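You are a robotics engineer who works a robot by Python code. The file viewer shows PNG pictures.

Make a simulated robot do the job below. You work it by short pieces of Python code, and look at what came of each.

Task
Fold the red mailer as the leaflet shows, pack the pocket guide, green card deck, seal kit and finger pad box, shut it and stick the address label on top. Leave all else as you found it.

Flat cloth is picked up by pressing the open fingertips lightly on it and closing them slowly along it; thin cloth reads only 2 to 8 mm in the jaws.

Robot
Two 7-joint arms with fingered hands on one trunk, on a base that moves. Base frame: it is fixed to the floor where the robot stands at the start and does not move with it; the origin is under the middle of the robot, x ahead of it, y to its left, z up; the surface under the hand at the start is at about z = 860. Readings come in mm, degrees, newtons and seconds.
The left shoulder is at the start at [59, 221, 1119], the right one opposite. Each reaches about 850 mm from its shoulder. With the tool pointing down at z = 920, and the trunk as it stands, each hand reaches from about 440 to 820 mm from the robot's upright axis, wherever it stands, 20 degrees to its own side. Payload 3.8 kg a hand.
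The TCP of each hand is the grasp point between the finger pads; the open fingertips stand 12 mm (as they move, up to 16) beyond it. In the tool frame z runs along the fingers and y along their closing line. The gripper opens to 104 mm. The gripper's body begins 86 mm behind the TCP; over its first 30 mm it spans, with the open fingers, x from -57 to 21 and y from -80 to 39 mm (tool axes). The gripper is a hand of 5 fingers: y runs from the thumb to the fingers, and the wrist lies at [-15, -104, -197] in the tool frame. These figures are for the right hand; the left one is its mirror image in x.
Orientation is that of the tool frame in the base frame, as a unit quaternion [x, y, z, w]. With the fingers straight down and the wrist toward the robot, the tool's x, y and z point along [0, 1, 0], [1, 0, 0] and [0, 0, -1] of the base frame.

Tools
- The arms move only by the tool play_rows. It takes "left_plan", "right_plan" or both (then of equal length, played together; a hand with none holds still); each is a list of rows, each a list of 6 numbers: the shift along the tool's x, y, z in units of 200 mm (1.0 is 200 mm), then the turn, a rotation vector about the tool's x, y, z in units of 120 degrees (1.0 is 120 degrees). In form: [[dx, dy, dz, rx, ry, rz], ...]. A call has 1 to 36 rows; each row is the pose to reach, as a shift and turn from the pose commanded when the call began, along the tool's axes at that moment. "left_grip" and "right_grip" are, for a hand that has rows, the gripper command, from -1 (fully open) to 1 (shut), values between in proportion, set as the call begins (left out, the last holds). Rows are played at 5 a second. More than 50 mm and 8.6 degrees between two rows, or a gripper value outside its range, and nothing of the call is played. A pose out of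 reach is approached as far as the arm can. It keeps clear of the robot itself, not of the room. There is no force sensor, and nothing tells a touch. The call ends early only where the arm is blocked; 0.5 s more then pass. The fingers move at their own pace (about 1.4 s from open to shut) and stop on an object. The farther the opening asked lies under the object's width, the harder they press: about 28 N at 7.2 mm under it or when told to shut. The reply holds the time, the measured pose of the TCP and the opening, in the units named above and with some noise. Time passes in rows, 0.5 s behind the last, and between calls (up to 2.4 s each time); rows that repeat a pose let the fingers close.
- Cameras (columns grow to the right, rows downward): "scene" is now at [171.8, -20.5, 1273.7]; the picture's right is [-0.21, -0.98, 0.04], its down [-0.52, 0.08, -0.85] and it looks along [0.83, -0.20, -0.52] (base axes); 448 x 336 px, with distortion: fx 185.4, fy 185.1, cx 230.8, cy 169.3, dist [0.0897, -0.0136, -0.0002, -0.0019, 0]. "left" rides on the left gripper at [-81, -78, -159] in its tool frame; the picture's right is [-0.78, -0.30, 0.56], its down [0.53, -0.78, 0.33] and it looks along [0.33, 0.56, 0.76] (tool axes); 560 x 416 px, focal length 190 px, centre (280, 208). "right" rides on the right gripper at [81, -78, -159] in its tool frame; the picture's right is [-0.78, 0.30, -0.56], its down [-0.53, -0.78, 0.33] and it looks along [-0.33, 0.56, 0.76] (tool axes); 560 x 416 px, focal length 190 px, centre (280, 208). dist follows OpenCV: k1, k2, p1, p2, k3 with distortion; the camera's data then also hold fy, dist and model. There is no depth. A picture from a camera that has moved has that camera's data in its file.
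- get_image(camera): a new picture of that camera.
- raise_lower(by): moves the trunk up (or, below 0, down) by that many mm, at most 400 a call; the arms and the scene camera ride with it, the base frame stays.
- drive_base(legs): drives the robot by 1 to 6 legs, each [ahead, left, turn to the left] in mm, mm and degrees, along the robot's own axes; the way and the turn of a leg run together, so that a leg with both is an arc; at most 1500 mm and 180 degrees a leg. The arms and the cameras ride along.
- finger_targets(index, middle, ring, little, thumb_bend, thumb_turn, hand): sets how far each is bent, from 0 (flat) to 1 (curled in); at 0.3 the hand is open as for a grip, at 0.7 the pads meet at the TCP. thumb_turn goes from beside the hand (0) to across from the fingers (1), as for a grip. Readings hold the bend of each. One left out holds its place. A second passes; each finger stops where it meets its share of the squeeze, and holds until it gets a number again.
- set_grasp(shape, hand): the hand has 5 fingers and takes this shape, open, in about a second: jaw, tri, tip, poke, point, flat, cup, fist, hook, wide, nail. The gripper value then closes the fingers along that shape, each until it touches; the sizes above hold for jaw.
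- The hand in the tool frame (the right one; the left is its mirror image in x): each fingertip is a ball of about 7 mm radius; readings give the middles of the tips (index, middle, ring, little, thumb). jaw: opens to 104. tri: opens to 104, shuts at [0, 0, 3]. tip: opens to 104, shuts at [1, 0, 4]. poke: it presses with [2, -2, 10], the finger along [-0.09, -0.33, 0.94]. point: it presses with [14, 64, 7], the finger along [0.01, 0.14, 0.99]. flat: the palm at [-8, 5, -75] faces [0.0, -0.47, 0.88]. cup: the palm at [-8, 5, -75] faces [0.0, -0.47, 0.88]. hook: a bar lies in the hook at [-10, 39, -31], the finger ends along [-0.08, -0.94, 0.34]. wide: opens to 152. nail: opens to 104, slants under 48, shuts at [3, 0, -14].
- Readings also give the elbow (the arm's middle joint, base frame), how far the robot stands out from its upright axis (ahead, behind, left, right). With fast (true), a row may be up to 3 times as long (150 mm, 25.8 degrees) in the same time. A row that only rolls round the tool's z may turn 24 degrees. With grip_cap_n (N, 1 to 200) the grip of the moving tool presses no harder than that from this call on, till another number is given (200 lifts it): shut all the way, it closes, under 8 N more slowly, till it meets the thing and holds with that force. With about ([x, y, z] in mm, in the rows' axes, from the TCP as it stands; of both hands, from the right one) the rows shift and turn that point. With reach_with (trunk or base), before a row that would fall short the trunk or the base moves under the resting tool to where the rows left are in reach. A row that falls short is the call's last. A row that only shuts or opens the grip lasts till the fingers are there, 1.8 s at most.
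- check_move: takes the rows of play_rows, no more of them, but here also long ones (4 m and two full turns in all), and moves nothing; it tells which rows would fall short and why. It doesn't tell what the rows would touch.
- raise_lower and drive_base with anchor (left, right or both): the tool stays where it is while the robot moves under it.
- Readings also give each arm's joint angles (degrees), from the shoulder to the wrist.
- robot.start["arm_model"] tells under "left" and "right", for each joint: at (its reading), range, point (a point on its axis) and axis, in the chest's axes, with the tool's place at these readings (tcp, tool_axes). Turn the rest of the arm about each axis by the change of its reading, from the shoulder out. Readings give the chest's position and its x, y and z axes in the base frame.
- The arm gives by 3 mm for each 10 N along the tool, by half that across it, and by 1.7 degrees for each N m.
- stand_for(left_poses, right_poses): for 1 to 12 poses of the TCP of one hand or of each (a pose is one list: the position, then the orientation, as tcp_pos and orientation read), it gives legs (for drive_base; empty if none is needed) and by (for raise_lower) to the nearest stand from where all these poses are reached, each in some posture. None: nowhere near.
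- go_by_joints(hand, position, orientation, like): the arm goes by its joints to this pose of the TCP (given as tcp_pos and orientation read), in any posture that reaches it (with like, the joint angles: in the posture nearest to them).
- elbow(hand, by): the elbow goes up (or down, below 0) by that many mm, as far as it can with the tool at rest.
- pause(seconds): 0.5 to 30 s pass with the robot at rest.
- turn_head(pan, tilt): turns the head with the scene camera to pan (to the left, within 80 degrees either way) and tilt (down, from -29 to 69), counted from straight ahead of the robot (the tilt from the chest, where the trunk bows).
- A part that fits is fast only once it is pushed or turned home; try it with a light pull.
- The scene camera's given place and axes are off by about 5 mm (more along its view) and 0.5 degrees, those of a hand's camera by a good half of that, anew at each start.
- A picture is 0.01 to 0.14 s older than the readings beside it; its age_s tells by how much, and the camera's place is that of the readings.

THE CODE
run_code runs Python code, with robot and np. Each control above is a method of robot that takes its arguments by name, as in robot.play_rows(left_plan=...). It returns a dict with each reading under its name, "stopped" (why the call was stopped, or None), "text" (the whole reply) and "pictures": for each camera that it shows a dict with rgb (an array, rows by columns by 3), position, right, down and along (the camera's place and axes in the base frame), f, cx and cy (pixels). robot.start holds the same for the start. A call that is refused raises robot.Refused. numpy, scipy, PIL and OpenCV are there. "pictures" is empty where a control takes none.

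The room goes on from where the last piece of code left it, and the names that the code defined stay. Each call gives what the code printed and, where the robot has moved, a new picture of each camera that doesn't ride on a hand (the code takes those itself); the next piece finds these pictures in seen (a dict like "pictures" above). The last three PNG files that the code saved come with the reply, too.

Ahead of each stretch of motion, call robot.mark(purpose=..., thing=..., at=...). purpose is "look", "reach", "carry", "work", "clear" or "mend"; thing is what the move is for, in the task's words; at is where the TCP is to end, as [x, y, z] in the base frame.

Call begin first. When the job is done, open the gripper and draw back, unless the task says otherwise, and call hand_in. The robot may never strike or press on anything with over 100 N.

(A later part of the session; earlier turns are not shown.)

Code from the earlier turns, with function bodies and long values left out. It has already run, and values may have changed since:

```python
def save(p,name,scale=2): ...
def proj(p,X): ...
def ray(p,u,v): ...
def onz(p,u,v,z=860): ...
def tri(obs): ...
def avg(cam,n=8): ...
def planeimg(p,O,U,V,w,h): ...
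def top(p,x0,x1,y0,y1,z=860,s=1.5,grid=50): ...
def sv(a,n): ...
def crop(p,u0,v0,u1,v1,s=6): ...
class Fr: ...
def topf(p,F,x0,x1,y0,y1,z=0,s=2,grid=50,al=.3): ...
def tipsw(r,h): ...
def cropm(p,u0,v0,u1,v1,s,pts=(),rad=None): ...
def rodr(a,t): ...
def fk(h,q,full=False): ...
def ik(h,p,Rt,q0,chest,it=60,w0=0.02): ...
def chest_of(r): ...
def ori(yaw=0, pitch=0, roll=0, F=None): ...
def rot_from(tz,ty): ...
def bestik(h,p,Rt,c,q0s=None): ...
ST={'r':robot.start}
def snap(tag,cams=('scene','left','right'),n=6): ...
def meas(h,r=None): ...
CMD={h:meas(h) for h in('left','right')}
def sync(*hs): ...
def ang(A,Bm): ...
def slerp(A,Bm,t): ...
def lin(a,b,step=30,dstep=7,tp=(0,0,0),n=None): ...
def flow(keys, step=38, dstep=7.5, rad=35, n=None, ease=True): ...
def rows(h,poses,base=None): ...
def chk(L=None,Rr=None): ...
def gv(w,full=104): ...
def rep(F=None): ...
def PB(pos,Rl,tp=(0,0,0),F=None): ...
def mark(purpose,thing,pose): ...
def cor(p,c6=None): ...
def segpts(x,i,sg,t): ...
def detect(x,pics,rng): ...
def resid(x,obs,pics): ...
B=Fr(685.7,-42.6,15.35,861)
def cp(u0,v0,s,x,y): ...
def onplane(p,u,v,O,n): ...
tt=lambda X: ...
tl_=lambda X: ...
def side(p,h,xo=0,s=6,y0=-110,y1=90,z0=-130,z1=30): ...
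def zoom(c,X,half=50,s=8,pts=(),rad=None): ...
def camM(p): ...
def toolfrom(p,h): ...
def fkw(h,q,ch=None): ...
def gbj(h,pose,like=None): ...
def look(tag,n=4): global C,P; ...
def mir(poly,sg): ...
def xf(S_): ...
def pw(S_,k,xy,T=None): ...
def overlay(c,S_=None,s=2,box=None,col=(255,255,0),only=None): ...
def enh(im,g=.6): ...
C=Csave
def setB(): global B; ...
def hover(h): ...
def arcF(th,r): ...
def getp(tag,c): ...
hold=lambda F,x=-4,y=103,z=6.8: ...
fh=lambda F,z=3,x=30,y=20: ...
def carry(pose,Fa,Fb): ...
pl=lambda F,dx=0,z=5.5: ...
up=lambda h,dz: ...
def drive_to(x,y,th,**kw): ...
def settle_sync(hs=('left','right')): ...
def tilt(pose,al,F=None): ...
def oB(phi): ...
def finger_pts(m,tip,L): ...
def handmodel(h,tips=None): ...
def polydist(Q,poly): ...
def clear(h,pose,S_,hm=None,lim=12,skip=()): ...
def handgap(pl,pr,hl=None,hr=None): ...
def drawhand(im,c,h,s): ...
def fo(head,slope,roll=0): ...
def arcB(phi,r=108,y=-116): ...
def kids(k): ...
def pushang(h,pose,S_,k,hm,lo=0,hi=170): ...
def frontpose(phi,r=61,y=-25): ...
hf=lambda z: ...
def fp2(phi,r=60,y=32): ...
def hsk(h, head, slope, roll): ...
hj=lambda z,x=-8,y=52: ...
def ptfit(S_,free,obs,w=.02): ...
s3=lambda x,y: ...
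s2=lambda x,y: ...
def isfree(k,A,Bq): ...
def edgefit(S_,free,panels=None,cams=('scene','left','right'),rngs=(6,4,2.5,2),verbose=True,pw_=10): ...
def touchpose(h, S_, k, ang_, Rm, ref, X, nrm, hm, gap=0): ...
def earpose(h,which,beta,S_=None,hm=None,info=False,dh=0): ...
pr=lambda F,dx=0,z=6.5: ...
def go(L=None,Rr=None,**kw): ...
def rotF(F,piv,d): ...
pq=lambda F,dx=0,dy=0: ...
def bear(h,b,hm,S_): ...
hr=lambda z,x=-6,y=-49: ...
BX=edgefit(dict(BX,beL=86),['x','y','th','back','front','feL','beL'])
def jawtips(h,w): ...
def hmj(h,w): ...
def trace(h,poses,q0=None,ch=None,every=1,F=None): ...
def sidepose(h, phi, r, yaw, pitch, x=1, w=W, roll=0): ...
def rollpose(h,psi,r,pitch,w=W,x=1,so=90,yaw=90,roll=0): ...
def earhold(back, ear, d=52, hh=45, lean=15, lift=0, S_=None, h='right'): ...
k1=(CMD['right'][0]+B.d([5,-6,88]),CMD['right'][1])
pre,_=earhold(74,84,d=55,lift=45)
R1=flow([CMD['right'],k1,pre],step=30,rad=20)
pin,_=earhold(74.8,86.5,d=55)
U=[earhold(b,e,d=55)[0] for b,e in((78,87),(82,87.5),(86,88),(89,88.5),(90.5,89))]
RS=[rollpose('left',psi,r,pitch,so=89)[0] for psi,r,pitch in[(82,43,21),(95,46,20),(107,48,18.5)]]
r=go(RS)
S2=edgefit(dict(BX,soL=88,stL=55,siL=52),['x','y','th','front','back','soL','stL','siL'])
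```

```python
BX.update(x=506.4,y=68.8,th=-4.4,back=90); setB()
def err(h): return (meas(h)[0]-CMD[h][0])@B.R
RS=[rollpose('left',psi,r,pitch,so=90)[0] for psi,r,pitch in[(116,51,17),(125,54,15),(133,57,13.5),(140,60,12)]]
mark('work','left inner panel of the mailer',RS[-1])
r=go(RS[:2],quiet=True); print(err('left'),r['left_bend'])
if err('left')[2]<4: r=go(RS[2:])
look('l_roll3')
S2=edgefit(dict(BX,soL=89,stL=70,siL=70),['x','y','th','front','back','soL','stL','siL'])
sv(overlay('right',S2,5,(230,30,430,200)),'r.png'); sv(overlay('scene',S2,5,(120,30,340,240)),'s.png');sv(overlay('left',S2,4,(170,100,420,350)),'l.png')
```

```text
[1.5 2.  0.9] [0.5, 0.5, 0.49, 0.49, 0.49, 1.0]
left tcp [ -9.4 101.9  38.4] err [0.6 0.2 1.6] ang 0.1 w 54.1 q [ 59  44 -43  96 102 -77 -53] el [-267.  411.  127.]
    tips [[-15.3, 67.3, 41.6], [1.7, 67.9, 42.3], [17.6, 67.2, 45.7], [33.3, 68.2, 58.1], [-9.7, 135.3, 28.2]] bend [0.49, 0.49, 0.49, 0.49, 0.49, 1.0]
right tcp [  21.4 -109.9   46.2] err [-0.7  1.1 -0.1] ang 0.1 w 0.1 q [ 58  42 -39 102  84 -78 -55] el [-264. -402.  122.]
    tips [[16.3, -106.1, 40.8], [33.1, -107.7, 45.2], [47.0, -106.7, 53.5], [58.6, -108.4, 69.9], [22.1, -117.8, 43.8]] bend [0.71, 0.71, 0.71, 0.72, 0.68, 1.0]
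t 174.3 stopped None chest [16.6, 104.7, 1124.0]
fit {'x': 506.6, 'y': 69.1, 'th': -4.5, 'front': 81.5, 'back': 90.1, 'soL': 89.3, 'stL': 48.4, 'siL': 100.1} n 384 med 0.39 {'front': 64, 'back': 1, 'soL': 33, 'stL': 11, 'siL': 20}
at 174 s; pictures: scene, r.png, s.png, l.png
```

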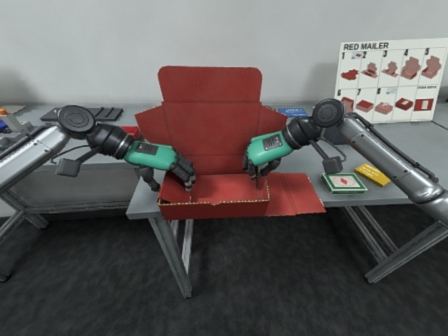

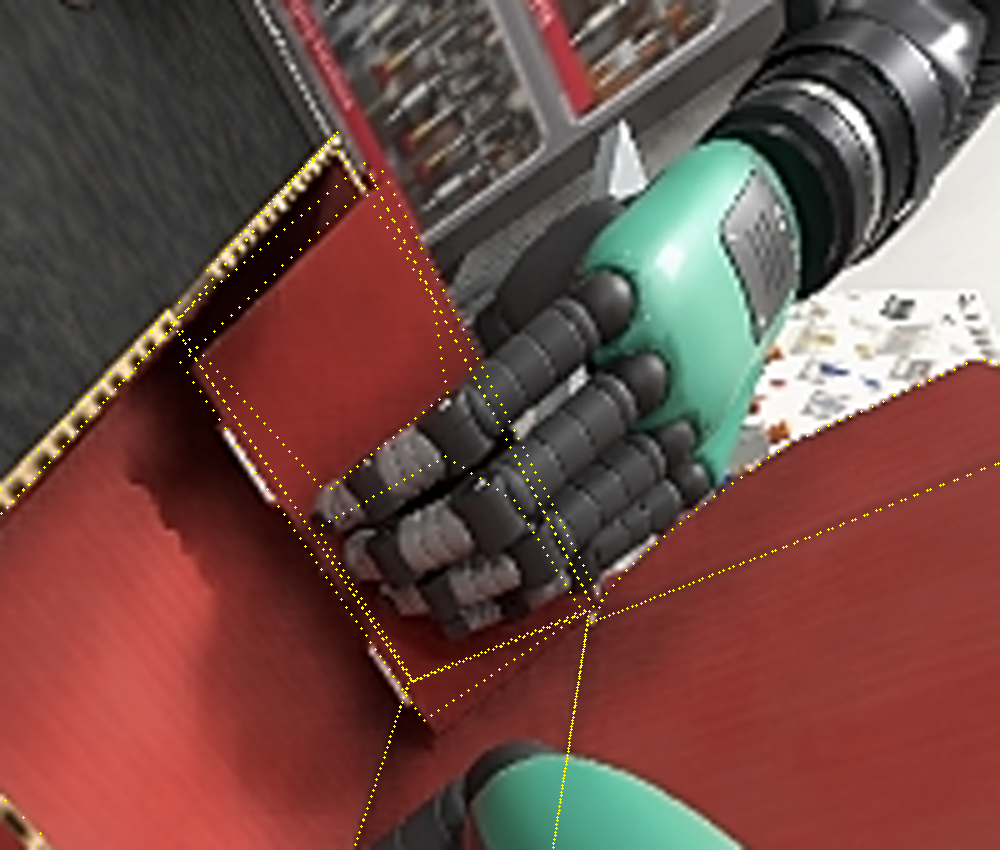

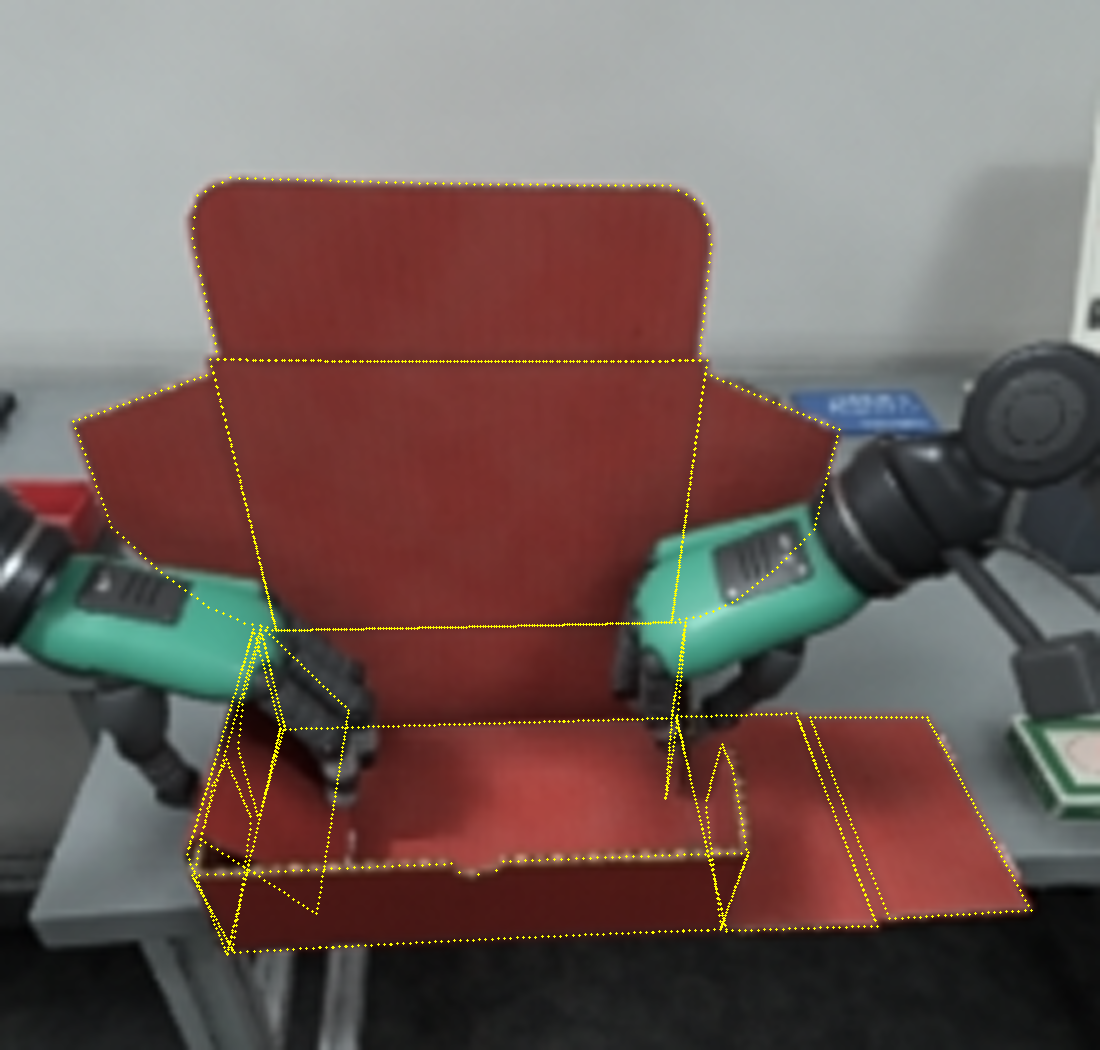

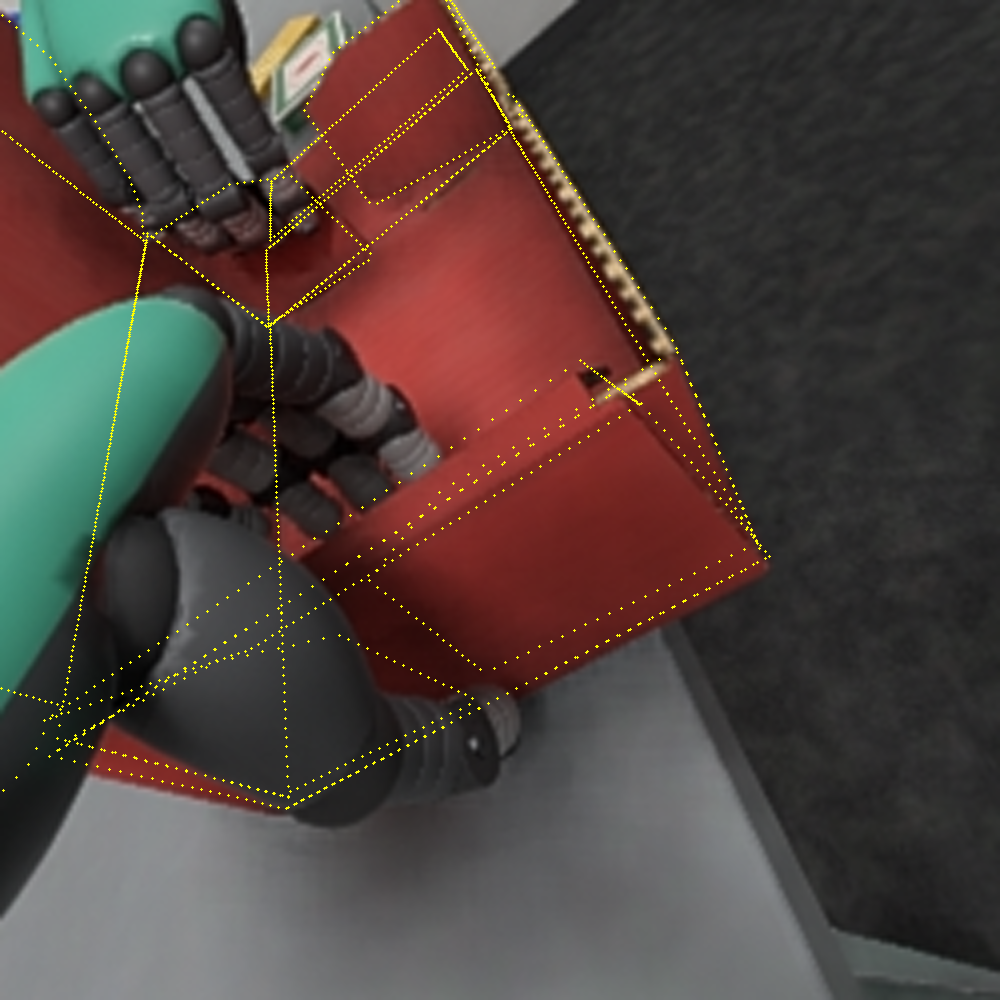

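```python
pf=PB((-10,117,33),ori(-90,8,0))
A=lin(CMD['left'],pf,n=3)
mark('work','left inner panel of the mailer',pf)
r=go(A+[pf],lg=1)
look('l_pinch')
S2=edgefit(dict(BX,soL=90,stL=90,siL=90),['x','y','th','front','back'])
sv(overlay('right',S2,6,(230,30,400,200),only=['siL','base','front']),'r.png'); sv(crop(C['right'],230,30,400,200,6),'r2.png');sv(crop(C['scene'],120,120,280,240,7),'s.png')
```

```text
left tcp [ -8.5 116.7  32.7] err [ 1.5 -0.3 -0.3] ang 0.2 w 44.7 q [ 61  45 -44  96 100 -79 -53] el [-267.  413.  134.]
    tips [[-14.2, 81.5, 33.6], [2.3, 81.4, 33.4], [19.7, 84.4, 37.8], [34.4, 90.2, 49.1], [-8.6, 139.3, 26.1]] bend [0.49, 0.49, 0.5, 0.56, 0.58, 1.0]
right tcp [  21.5 -109.5   46.5] err [-0.6  1.5  0.2] ang 0.5 w 0.1 q [ 58  42 -39 102  84 -78 -55] el [-266. -401.  122.]
    tips [[15.7, -107.1, 41.4], [31.3, -106.4, 45.6], [47.0, -106.1, 53.9], [58.5, -106.9, 69.2], [21.1, -118.8, 44.5]] bend [0.71, 0.71, 0.71, 0.72, 0.67, 1.0]
t 175.7 stopped None chest [16.6, 104.7, 1124.0]
fit {'x': 505.9, 'y': 72.2, 'th': -4.7, 'front': 82.0, 'back': 89.4} n 336 med 0.48 {'front': 48, 'back': 1}
at 176 s; pictures: scene, r.png, r2.png, s.png
```

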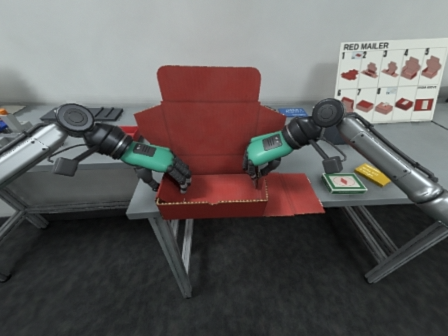

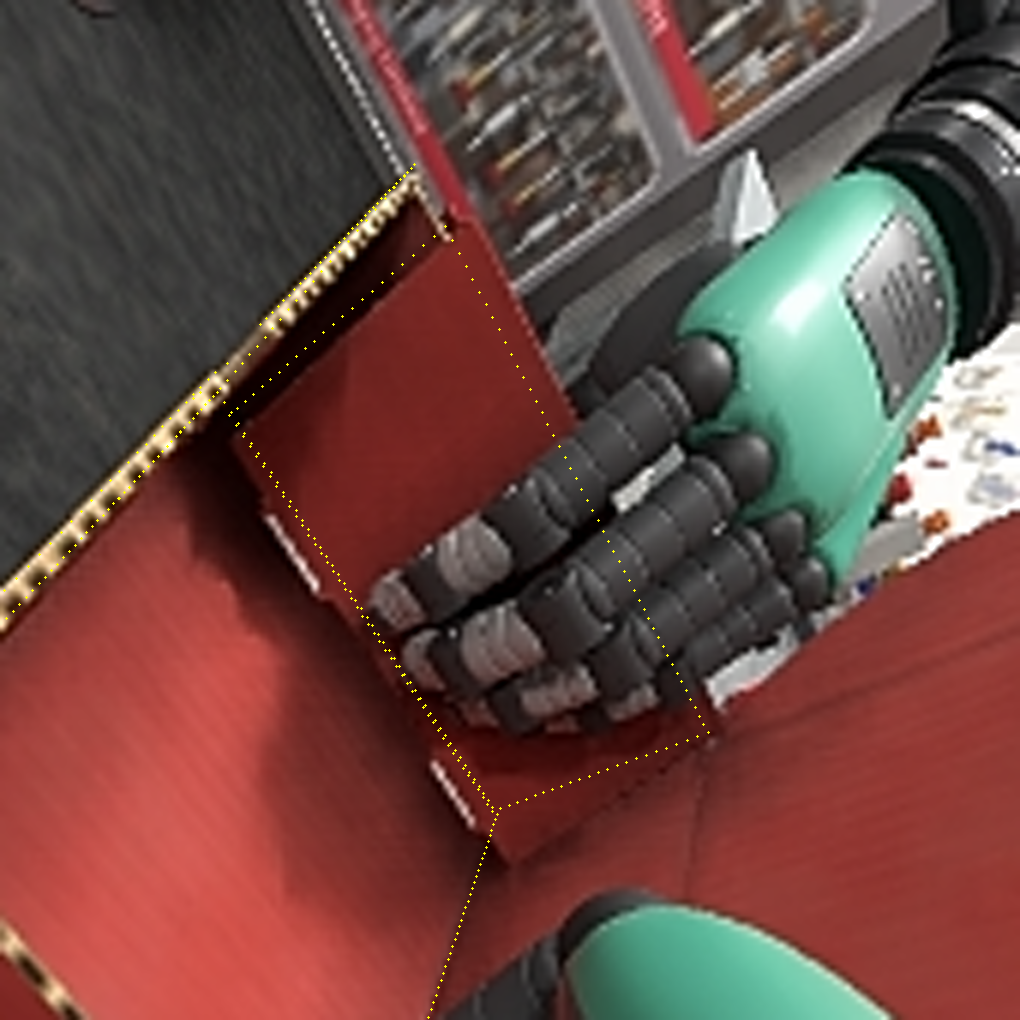

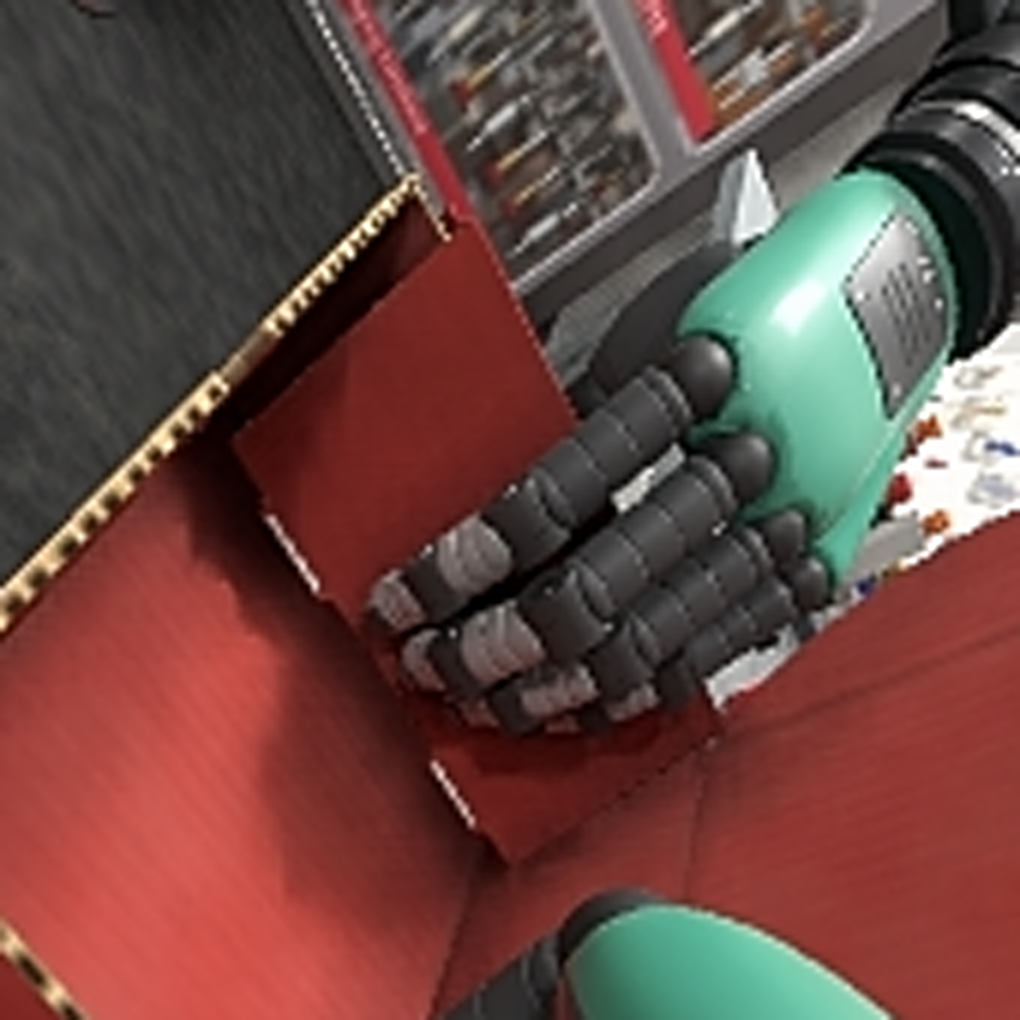

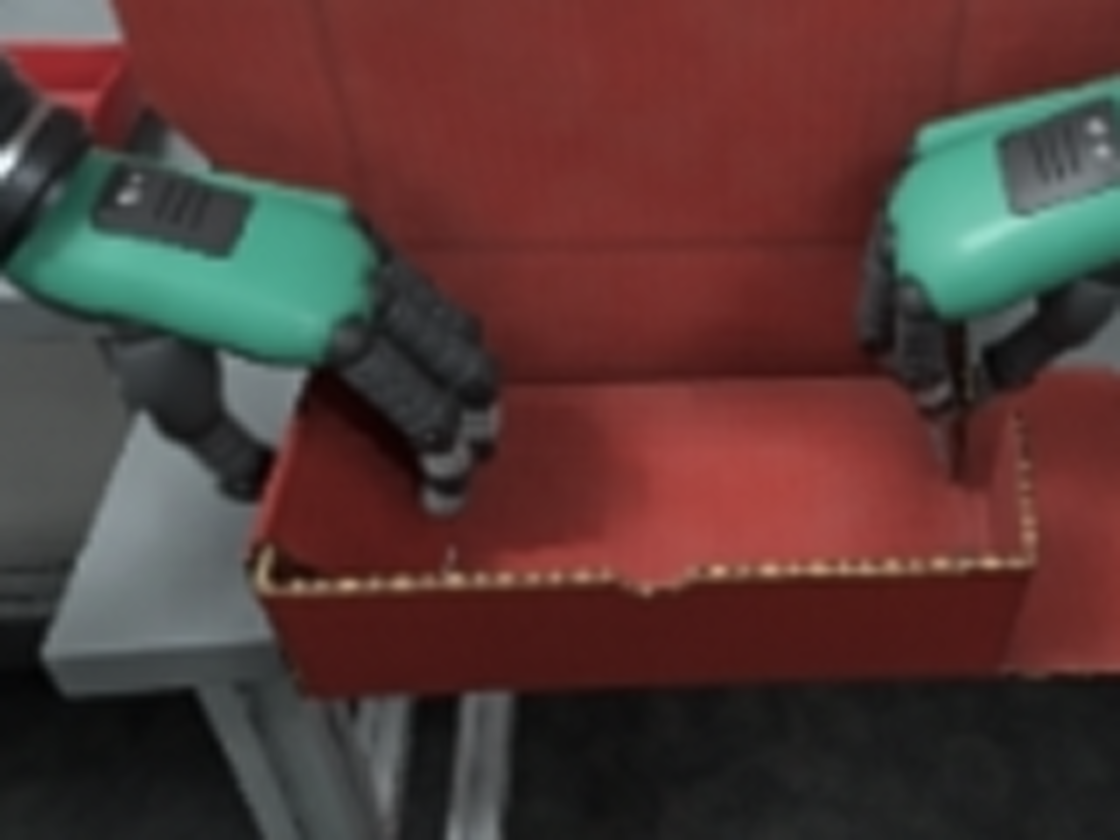

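```python
pf=PB((-10,121,33),ori(-90,8,0))
r=go(lin(CMD['left'],pf,n=3))
look('l_pinch')
S2=edgefit(dict(BX,y=72,soL=90,stL=90,siL=90),['x','y','th','front','back'])
sv(overlay('right',S2,6,(230,30,400,200),only=['siL','base','front']),'r.png'); sv(crop(C['left'],170,100,420,350,4),'l.png');sv(crop(C['scene'],120,120,280,240,7),'s.png')
```

```text
left tcp [ -7.8 120.2  32.8] err [ 2.2 -0.8 -0.2] ang 0.2 w 34.0 q [ 60  45 -44  96 100 -79 -53] el [-268.  415.  134.]
    tips [[-14.1, 89.7, 32.9], [2.9, 89.4, 32.6], [20.1, 89.7, 37.5], [34.5, 92.8, 48.9], [-7.3, 129.7, 30.0]] bend [0.52, 0.52, 0.53, 0.55, 0.64, 1.0]
right tcp [  21.7 -109.6   46.2] err [-0.4  1.4 -0.1] ang 0.3 w 0.1 q [ 58  42 -39 102  84 -78 -55] el [-266. -401.  122.]
    tips [[15.9, -107.2, 41.2], [33.6, -106.6, 45.6], [47.2, -106.3, 53.5], [57.9, -106.6, 69.8], [21.3, -118.8, 44.1]] bend [0.71, 0.71, 0.71, 0.72, 0.67, 1.0]
t 177.3 stopped None chest [16.8, 104.8, 1124.0]
fit {'x': 503.9, 'y': 70.1, 'th': -3.9, 'front': 83.1, 'back': 89.3} n 320 med 0.55 {'front': 29, 'back': 1}
at 177 s; pictures: scene, r.png, l.png, s.png
```

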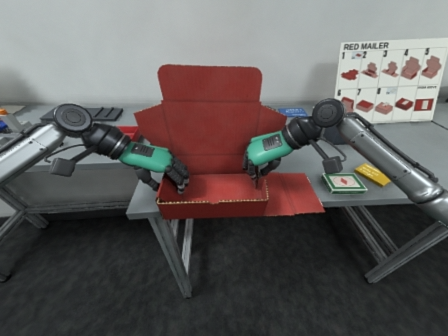

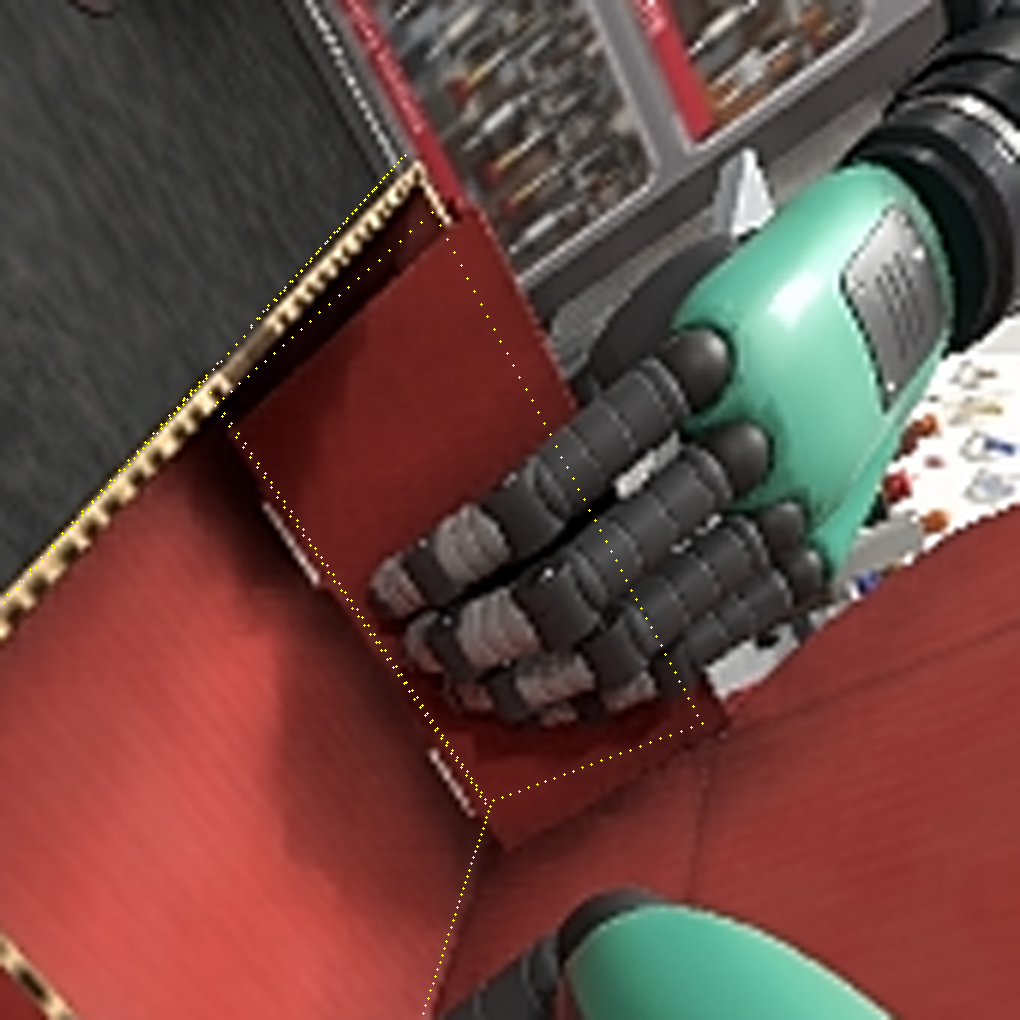

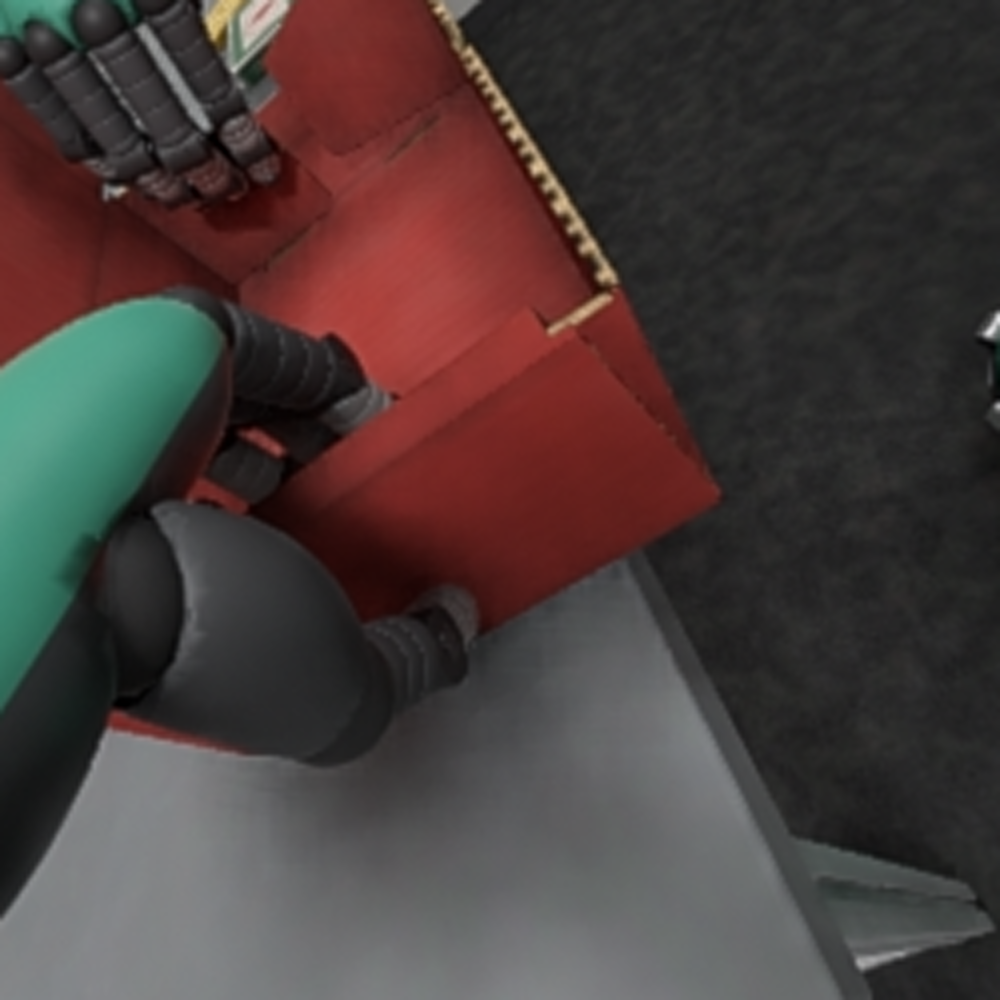

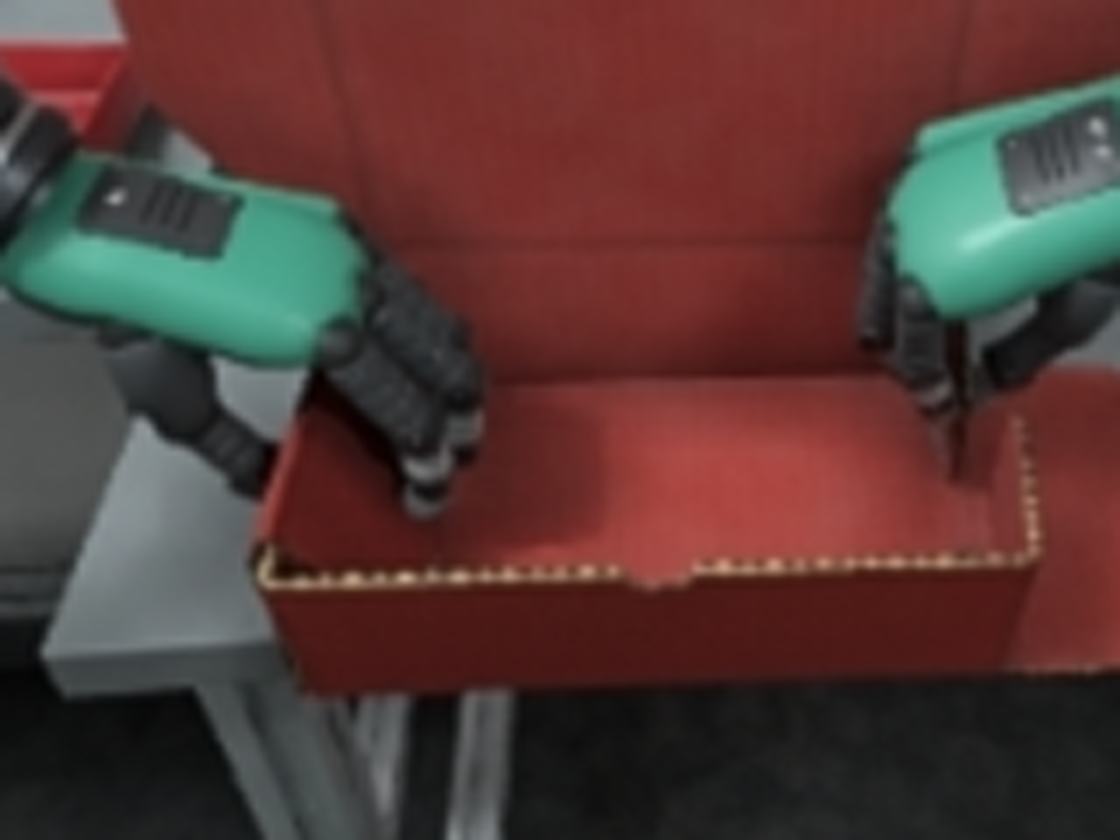

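```python
r=robot.pause(seconds=1.5); ST['r']=r; rep()
look('l_pinch')
sv(crop(C['right'],230,30,400,200,6),'r.png'); sv(crop(C['left'],170,100,420,350,4),'l.png');sv(crop(C['scene'],120,120,280,240,7),'s.png')
```

```text
left tcp [ -7.7 120.2  32.9] err [ 2.3 -0.8 -0.1] ang 0.3 w 33.7 q [ 60  45 -44  96 100 -79 -53] el [-272.  411.  133.]
    tips [[-13.6, 89.9, 32.9], [3.0, 89.4, 32.7], [19.4, 90.4, 36.9], [34.6, 92.8, 49.1], [-7.2, 129.7, 30.2]] bend [0.52, 0.52, 0.53, 0.55, 0.64, 1.0]
right tcp [  21.6 -109.4   46.2] err [-0.5  1.6 -0.1] ang 0.5 w 0.1 q [ 58  42 -39 102  84 -78 -55] el [-266. -401.  122.]
    tips [[16.9, -105.8, 40.7], [33.4, -106.4, 45.6], [47.1, -106.0, 53.6], [58.4, -108.2, 70.2], [21.2, -118.7, 44.2]] bend [0.71, 0.71, 0.71, 0.72, 0.67, 1.0]
t 178.8 stopped None chest [16.8, 104.8, 1124.0]
at 179 s; pictures: scene, r.png, l.png, s.png
```

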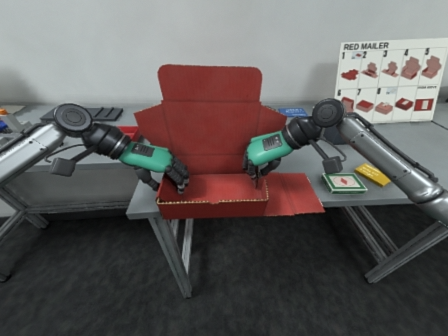

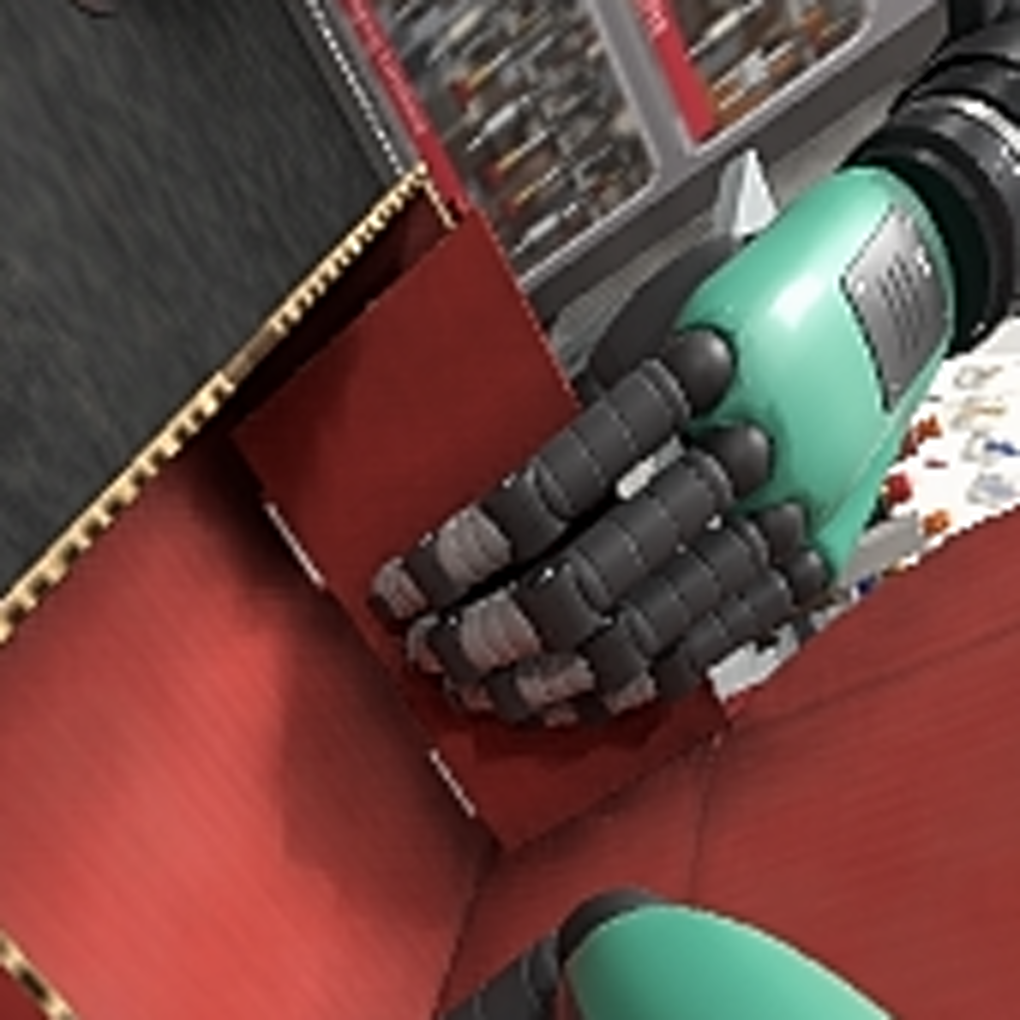

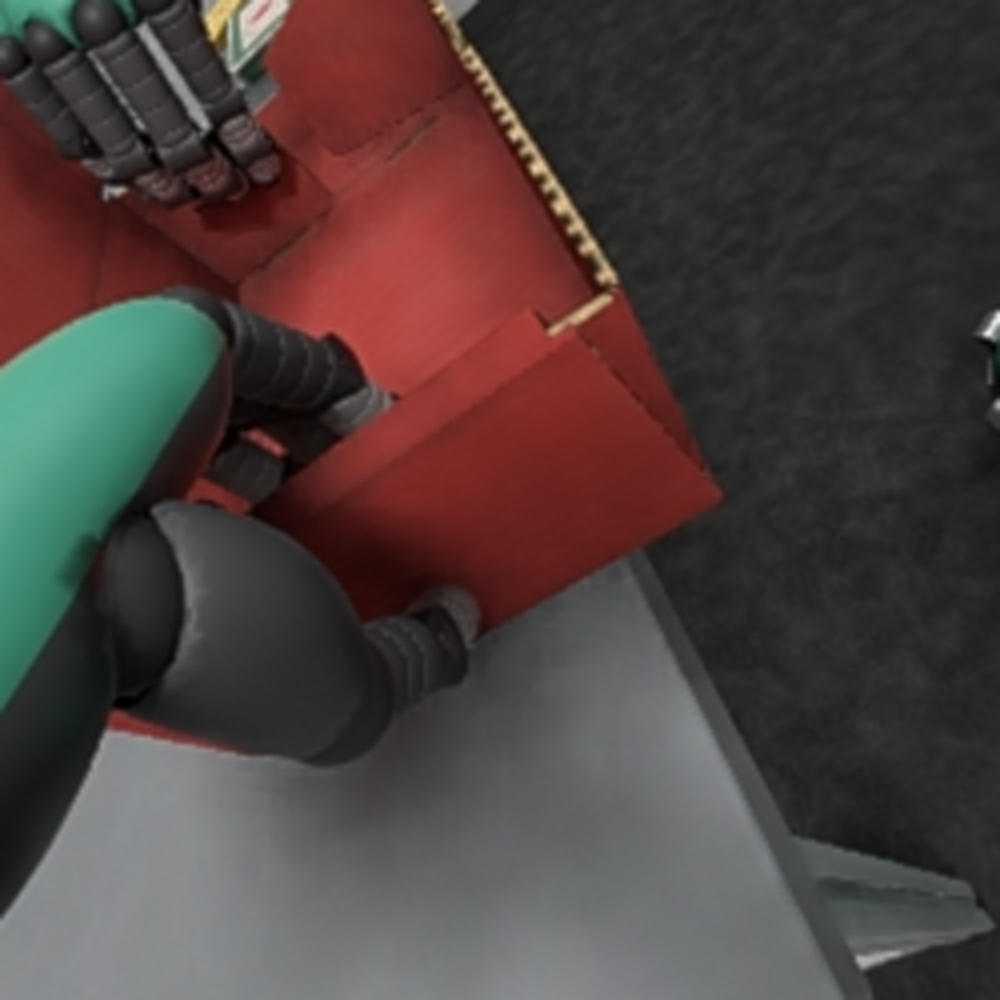

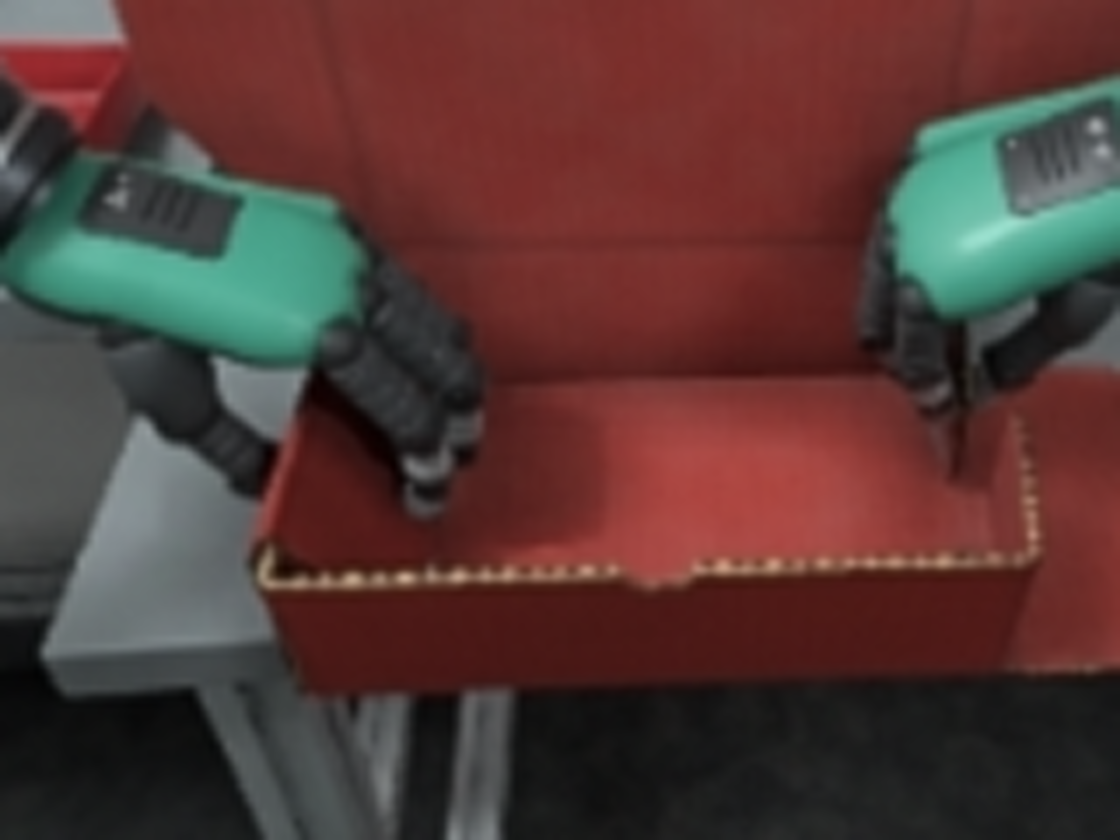

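```python
import linecache
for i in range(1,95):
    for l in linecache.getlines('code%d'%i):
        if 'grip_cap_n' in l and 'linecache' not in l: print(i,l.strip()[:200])
S1=dict(BX,x=505.5,y=70.5,th=-4.2,soL=90,stL=90,siL=70,front=83)
S2=edgefit(S1,['x','y','th','front','back','soL','stL','siL'],pw_=4)
raw=enh(crop(C['right'],255,50,365,185,8)) if False else np.clip((crop(C['right'],255,50,365,185,8)/255.)**.6*270,0,255).astype(np.uint8)
sv(np.hstack([raw,overlay('right',S2,8,(255,50,365,185),only=['siL','base','front','stL','soL'])]),'r.png')
sv(overlay('left',S2,6,(220,140,380,290),only=['siL','base','front','stL','soL','feL']),'l.png')
```

```text
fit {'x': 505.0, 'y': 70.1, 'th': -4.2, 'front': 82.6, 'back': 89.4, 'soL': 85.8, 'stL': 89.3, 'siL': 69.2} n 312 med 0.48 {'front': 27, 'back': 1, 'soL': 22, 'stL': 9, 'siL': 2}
at 179 s; pictures: r.png, l.png
```

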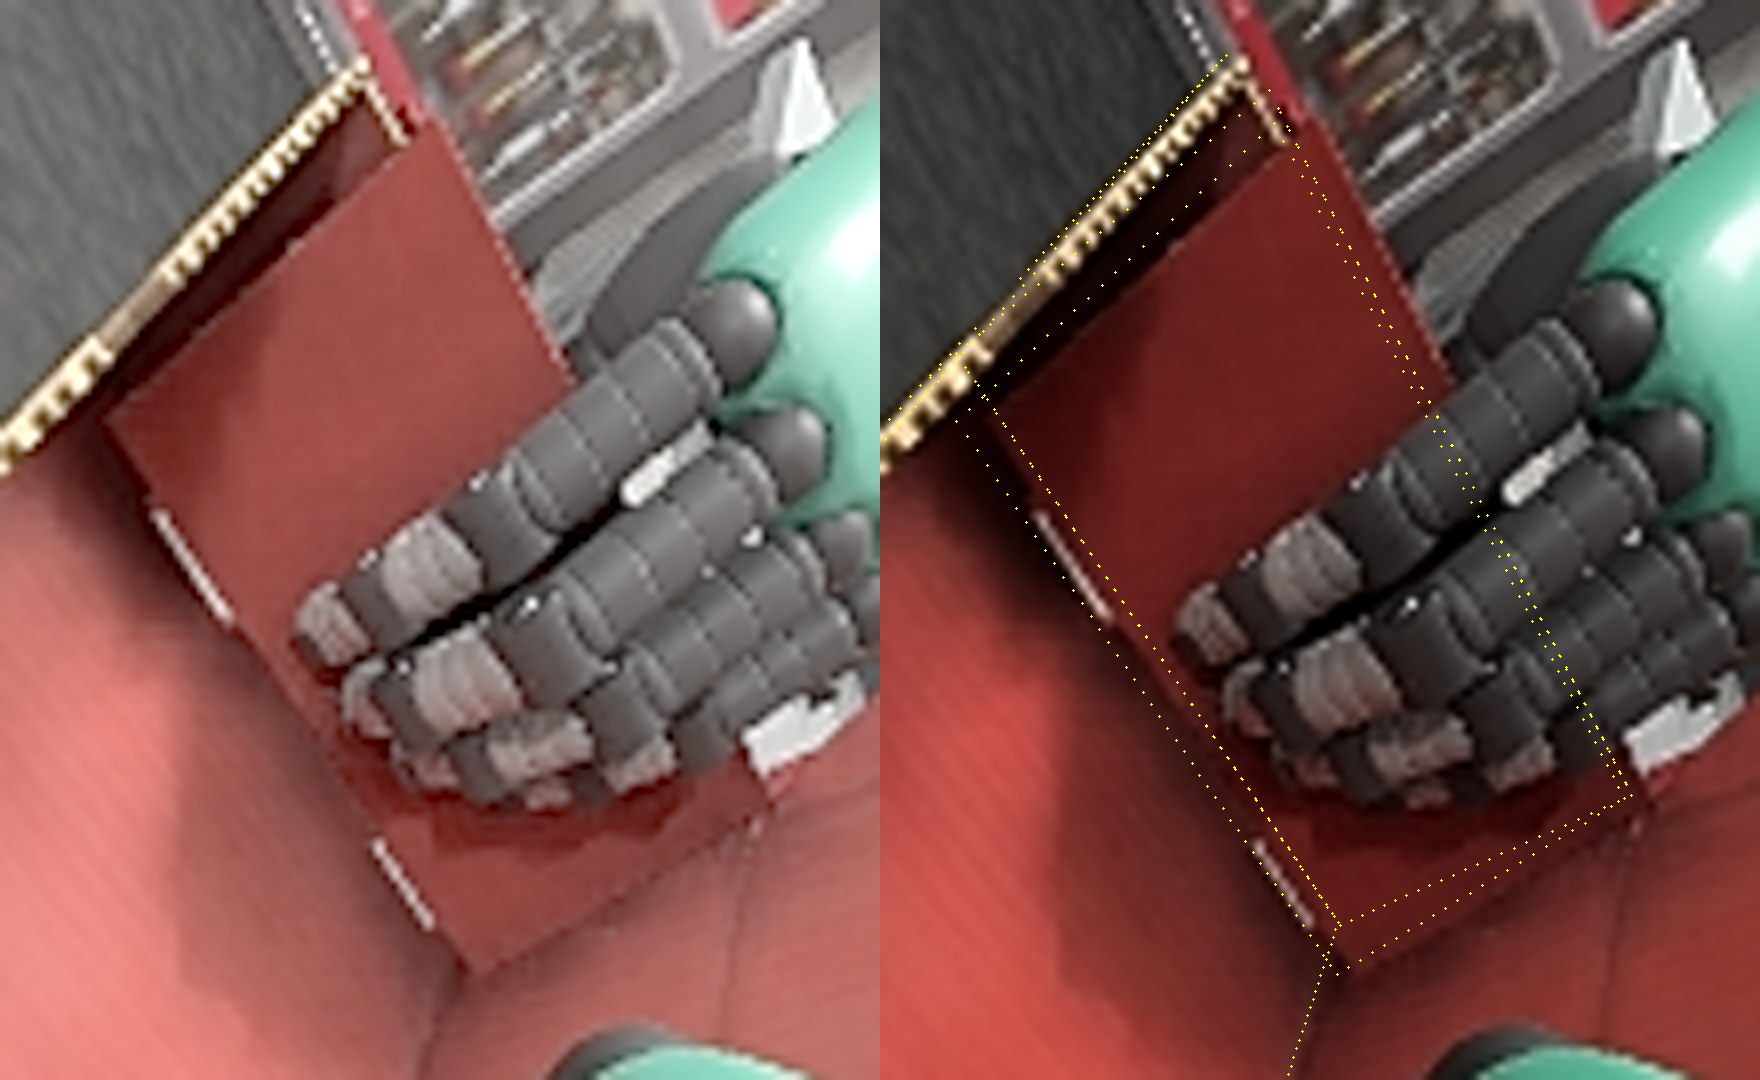

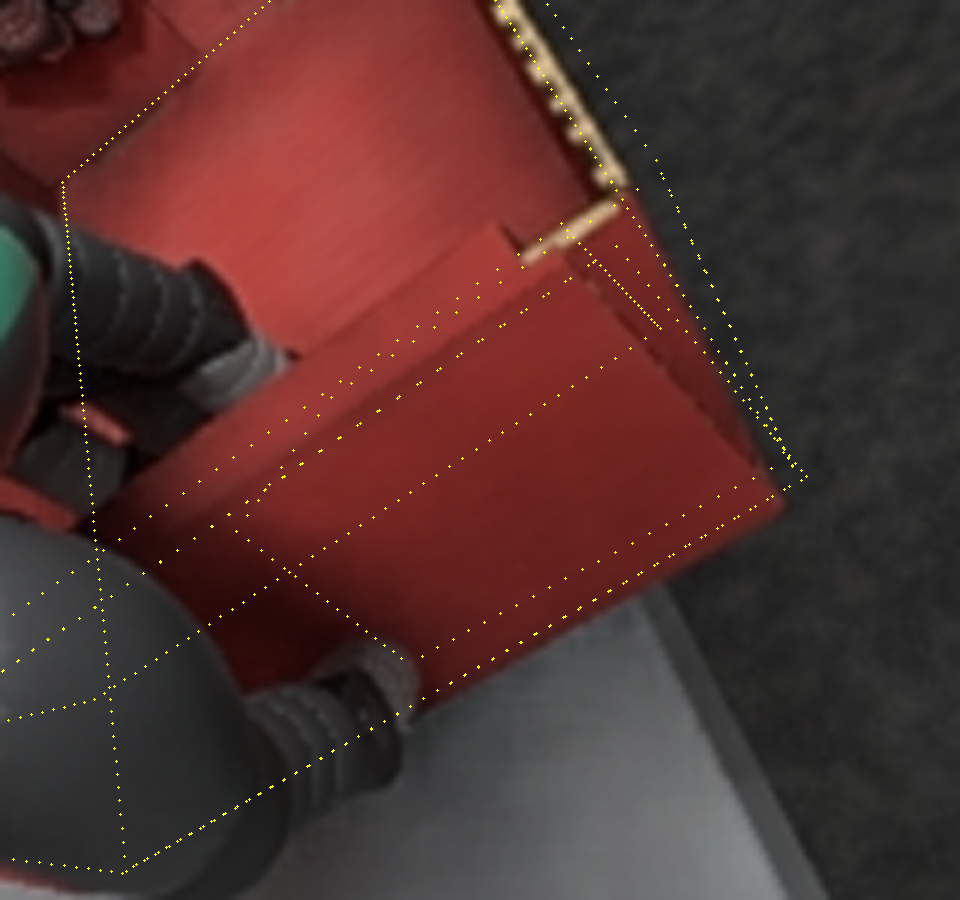

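```python
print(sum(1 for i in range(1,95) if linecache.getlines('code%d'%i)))
r=go([CMD['left']],lg=1,grip_cap_n=200)
look('l_pinch')
sv(crop(C['right'],230,30,400,200,6),'r.png'); sv(crop(C['left'],170,100,420,350,4),'l.png');sv(crop(C['scene'],120,120,280,240,7),'s.png')
```

```text
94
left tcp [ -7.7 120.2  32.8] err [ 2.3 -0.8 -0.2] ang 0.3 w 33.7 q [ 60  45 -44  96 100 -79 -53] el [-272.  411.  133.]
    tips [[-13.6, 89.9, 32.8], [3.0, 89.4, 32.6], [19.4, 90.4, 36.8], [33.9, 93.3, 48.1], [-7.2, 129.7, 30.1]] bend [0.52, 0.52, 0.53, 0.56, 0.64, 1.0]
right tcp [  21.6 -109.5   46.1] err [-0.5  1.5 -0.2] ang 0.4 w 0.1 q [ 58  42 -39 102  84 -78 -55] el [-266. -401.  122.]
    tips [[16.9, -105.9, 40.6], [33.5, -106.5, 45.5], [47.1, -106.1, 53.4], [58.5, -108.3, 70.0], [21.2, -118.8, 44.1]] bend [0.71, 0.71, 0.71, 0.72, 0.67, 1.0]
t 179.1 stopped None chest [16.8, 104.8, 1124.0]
at 179 s; pictures: scene, r.png, l.png, s.png
```

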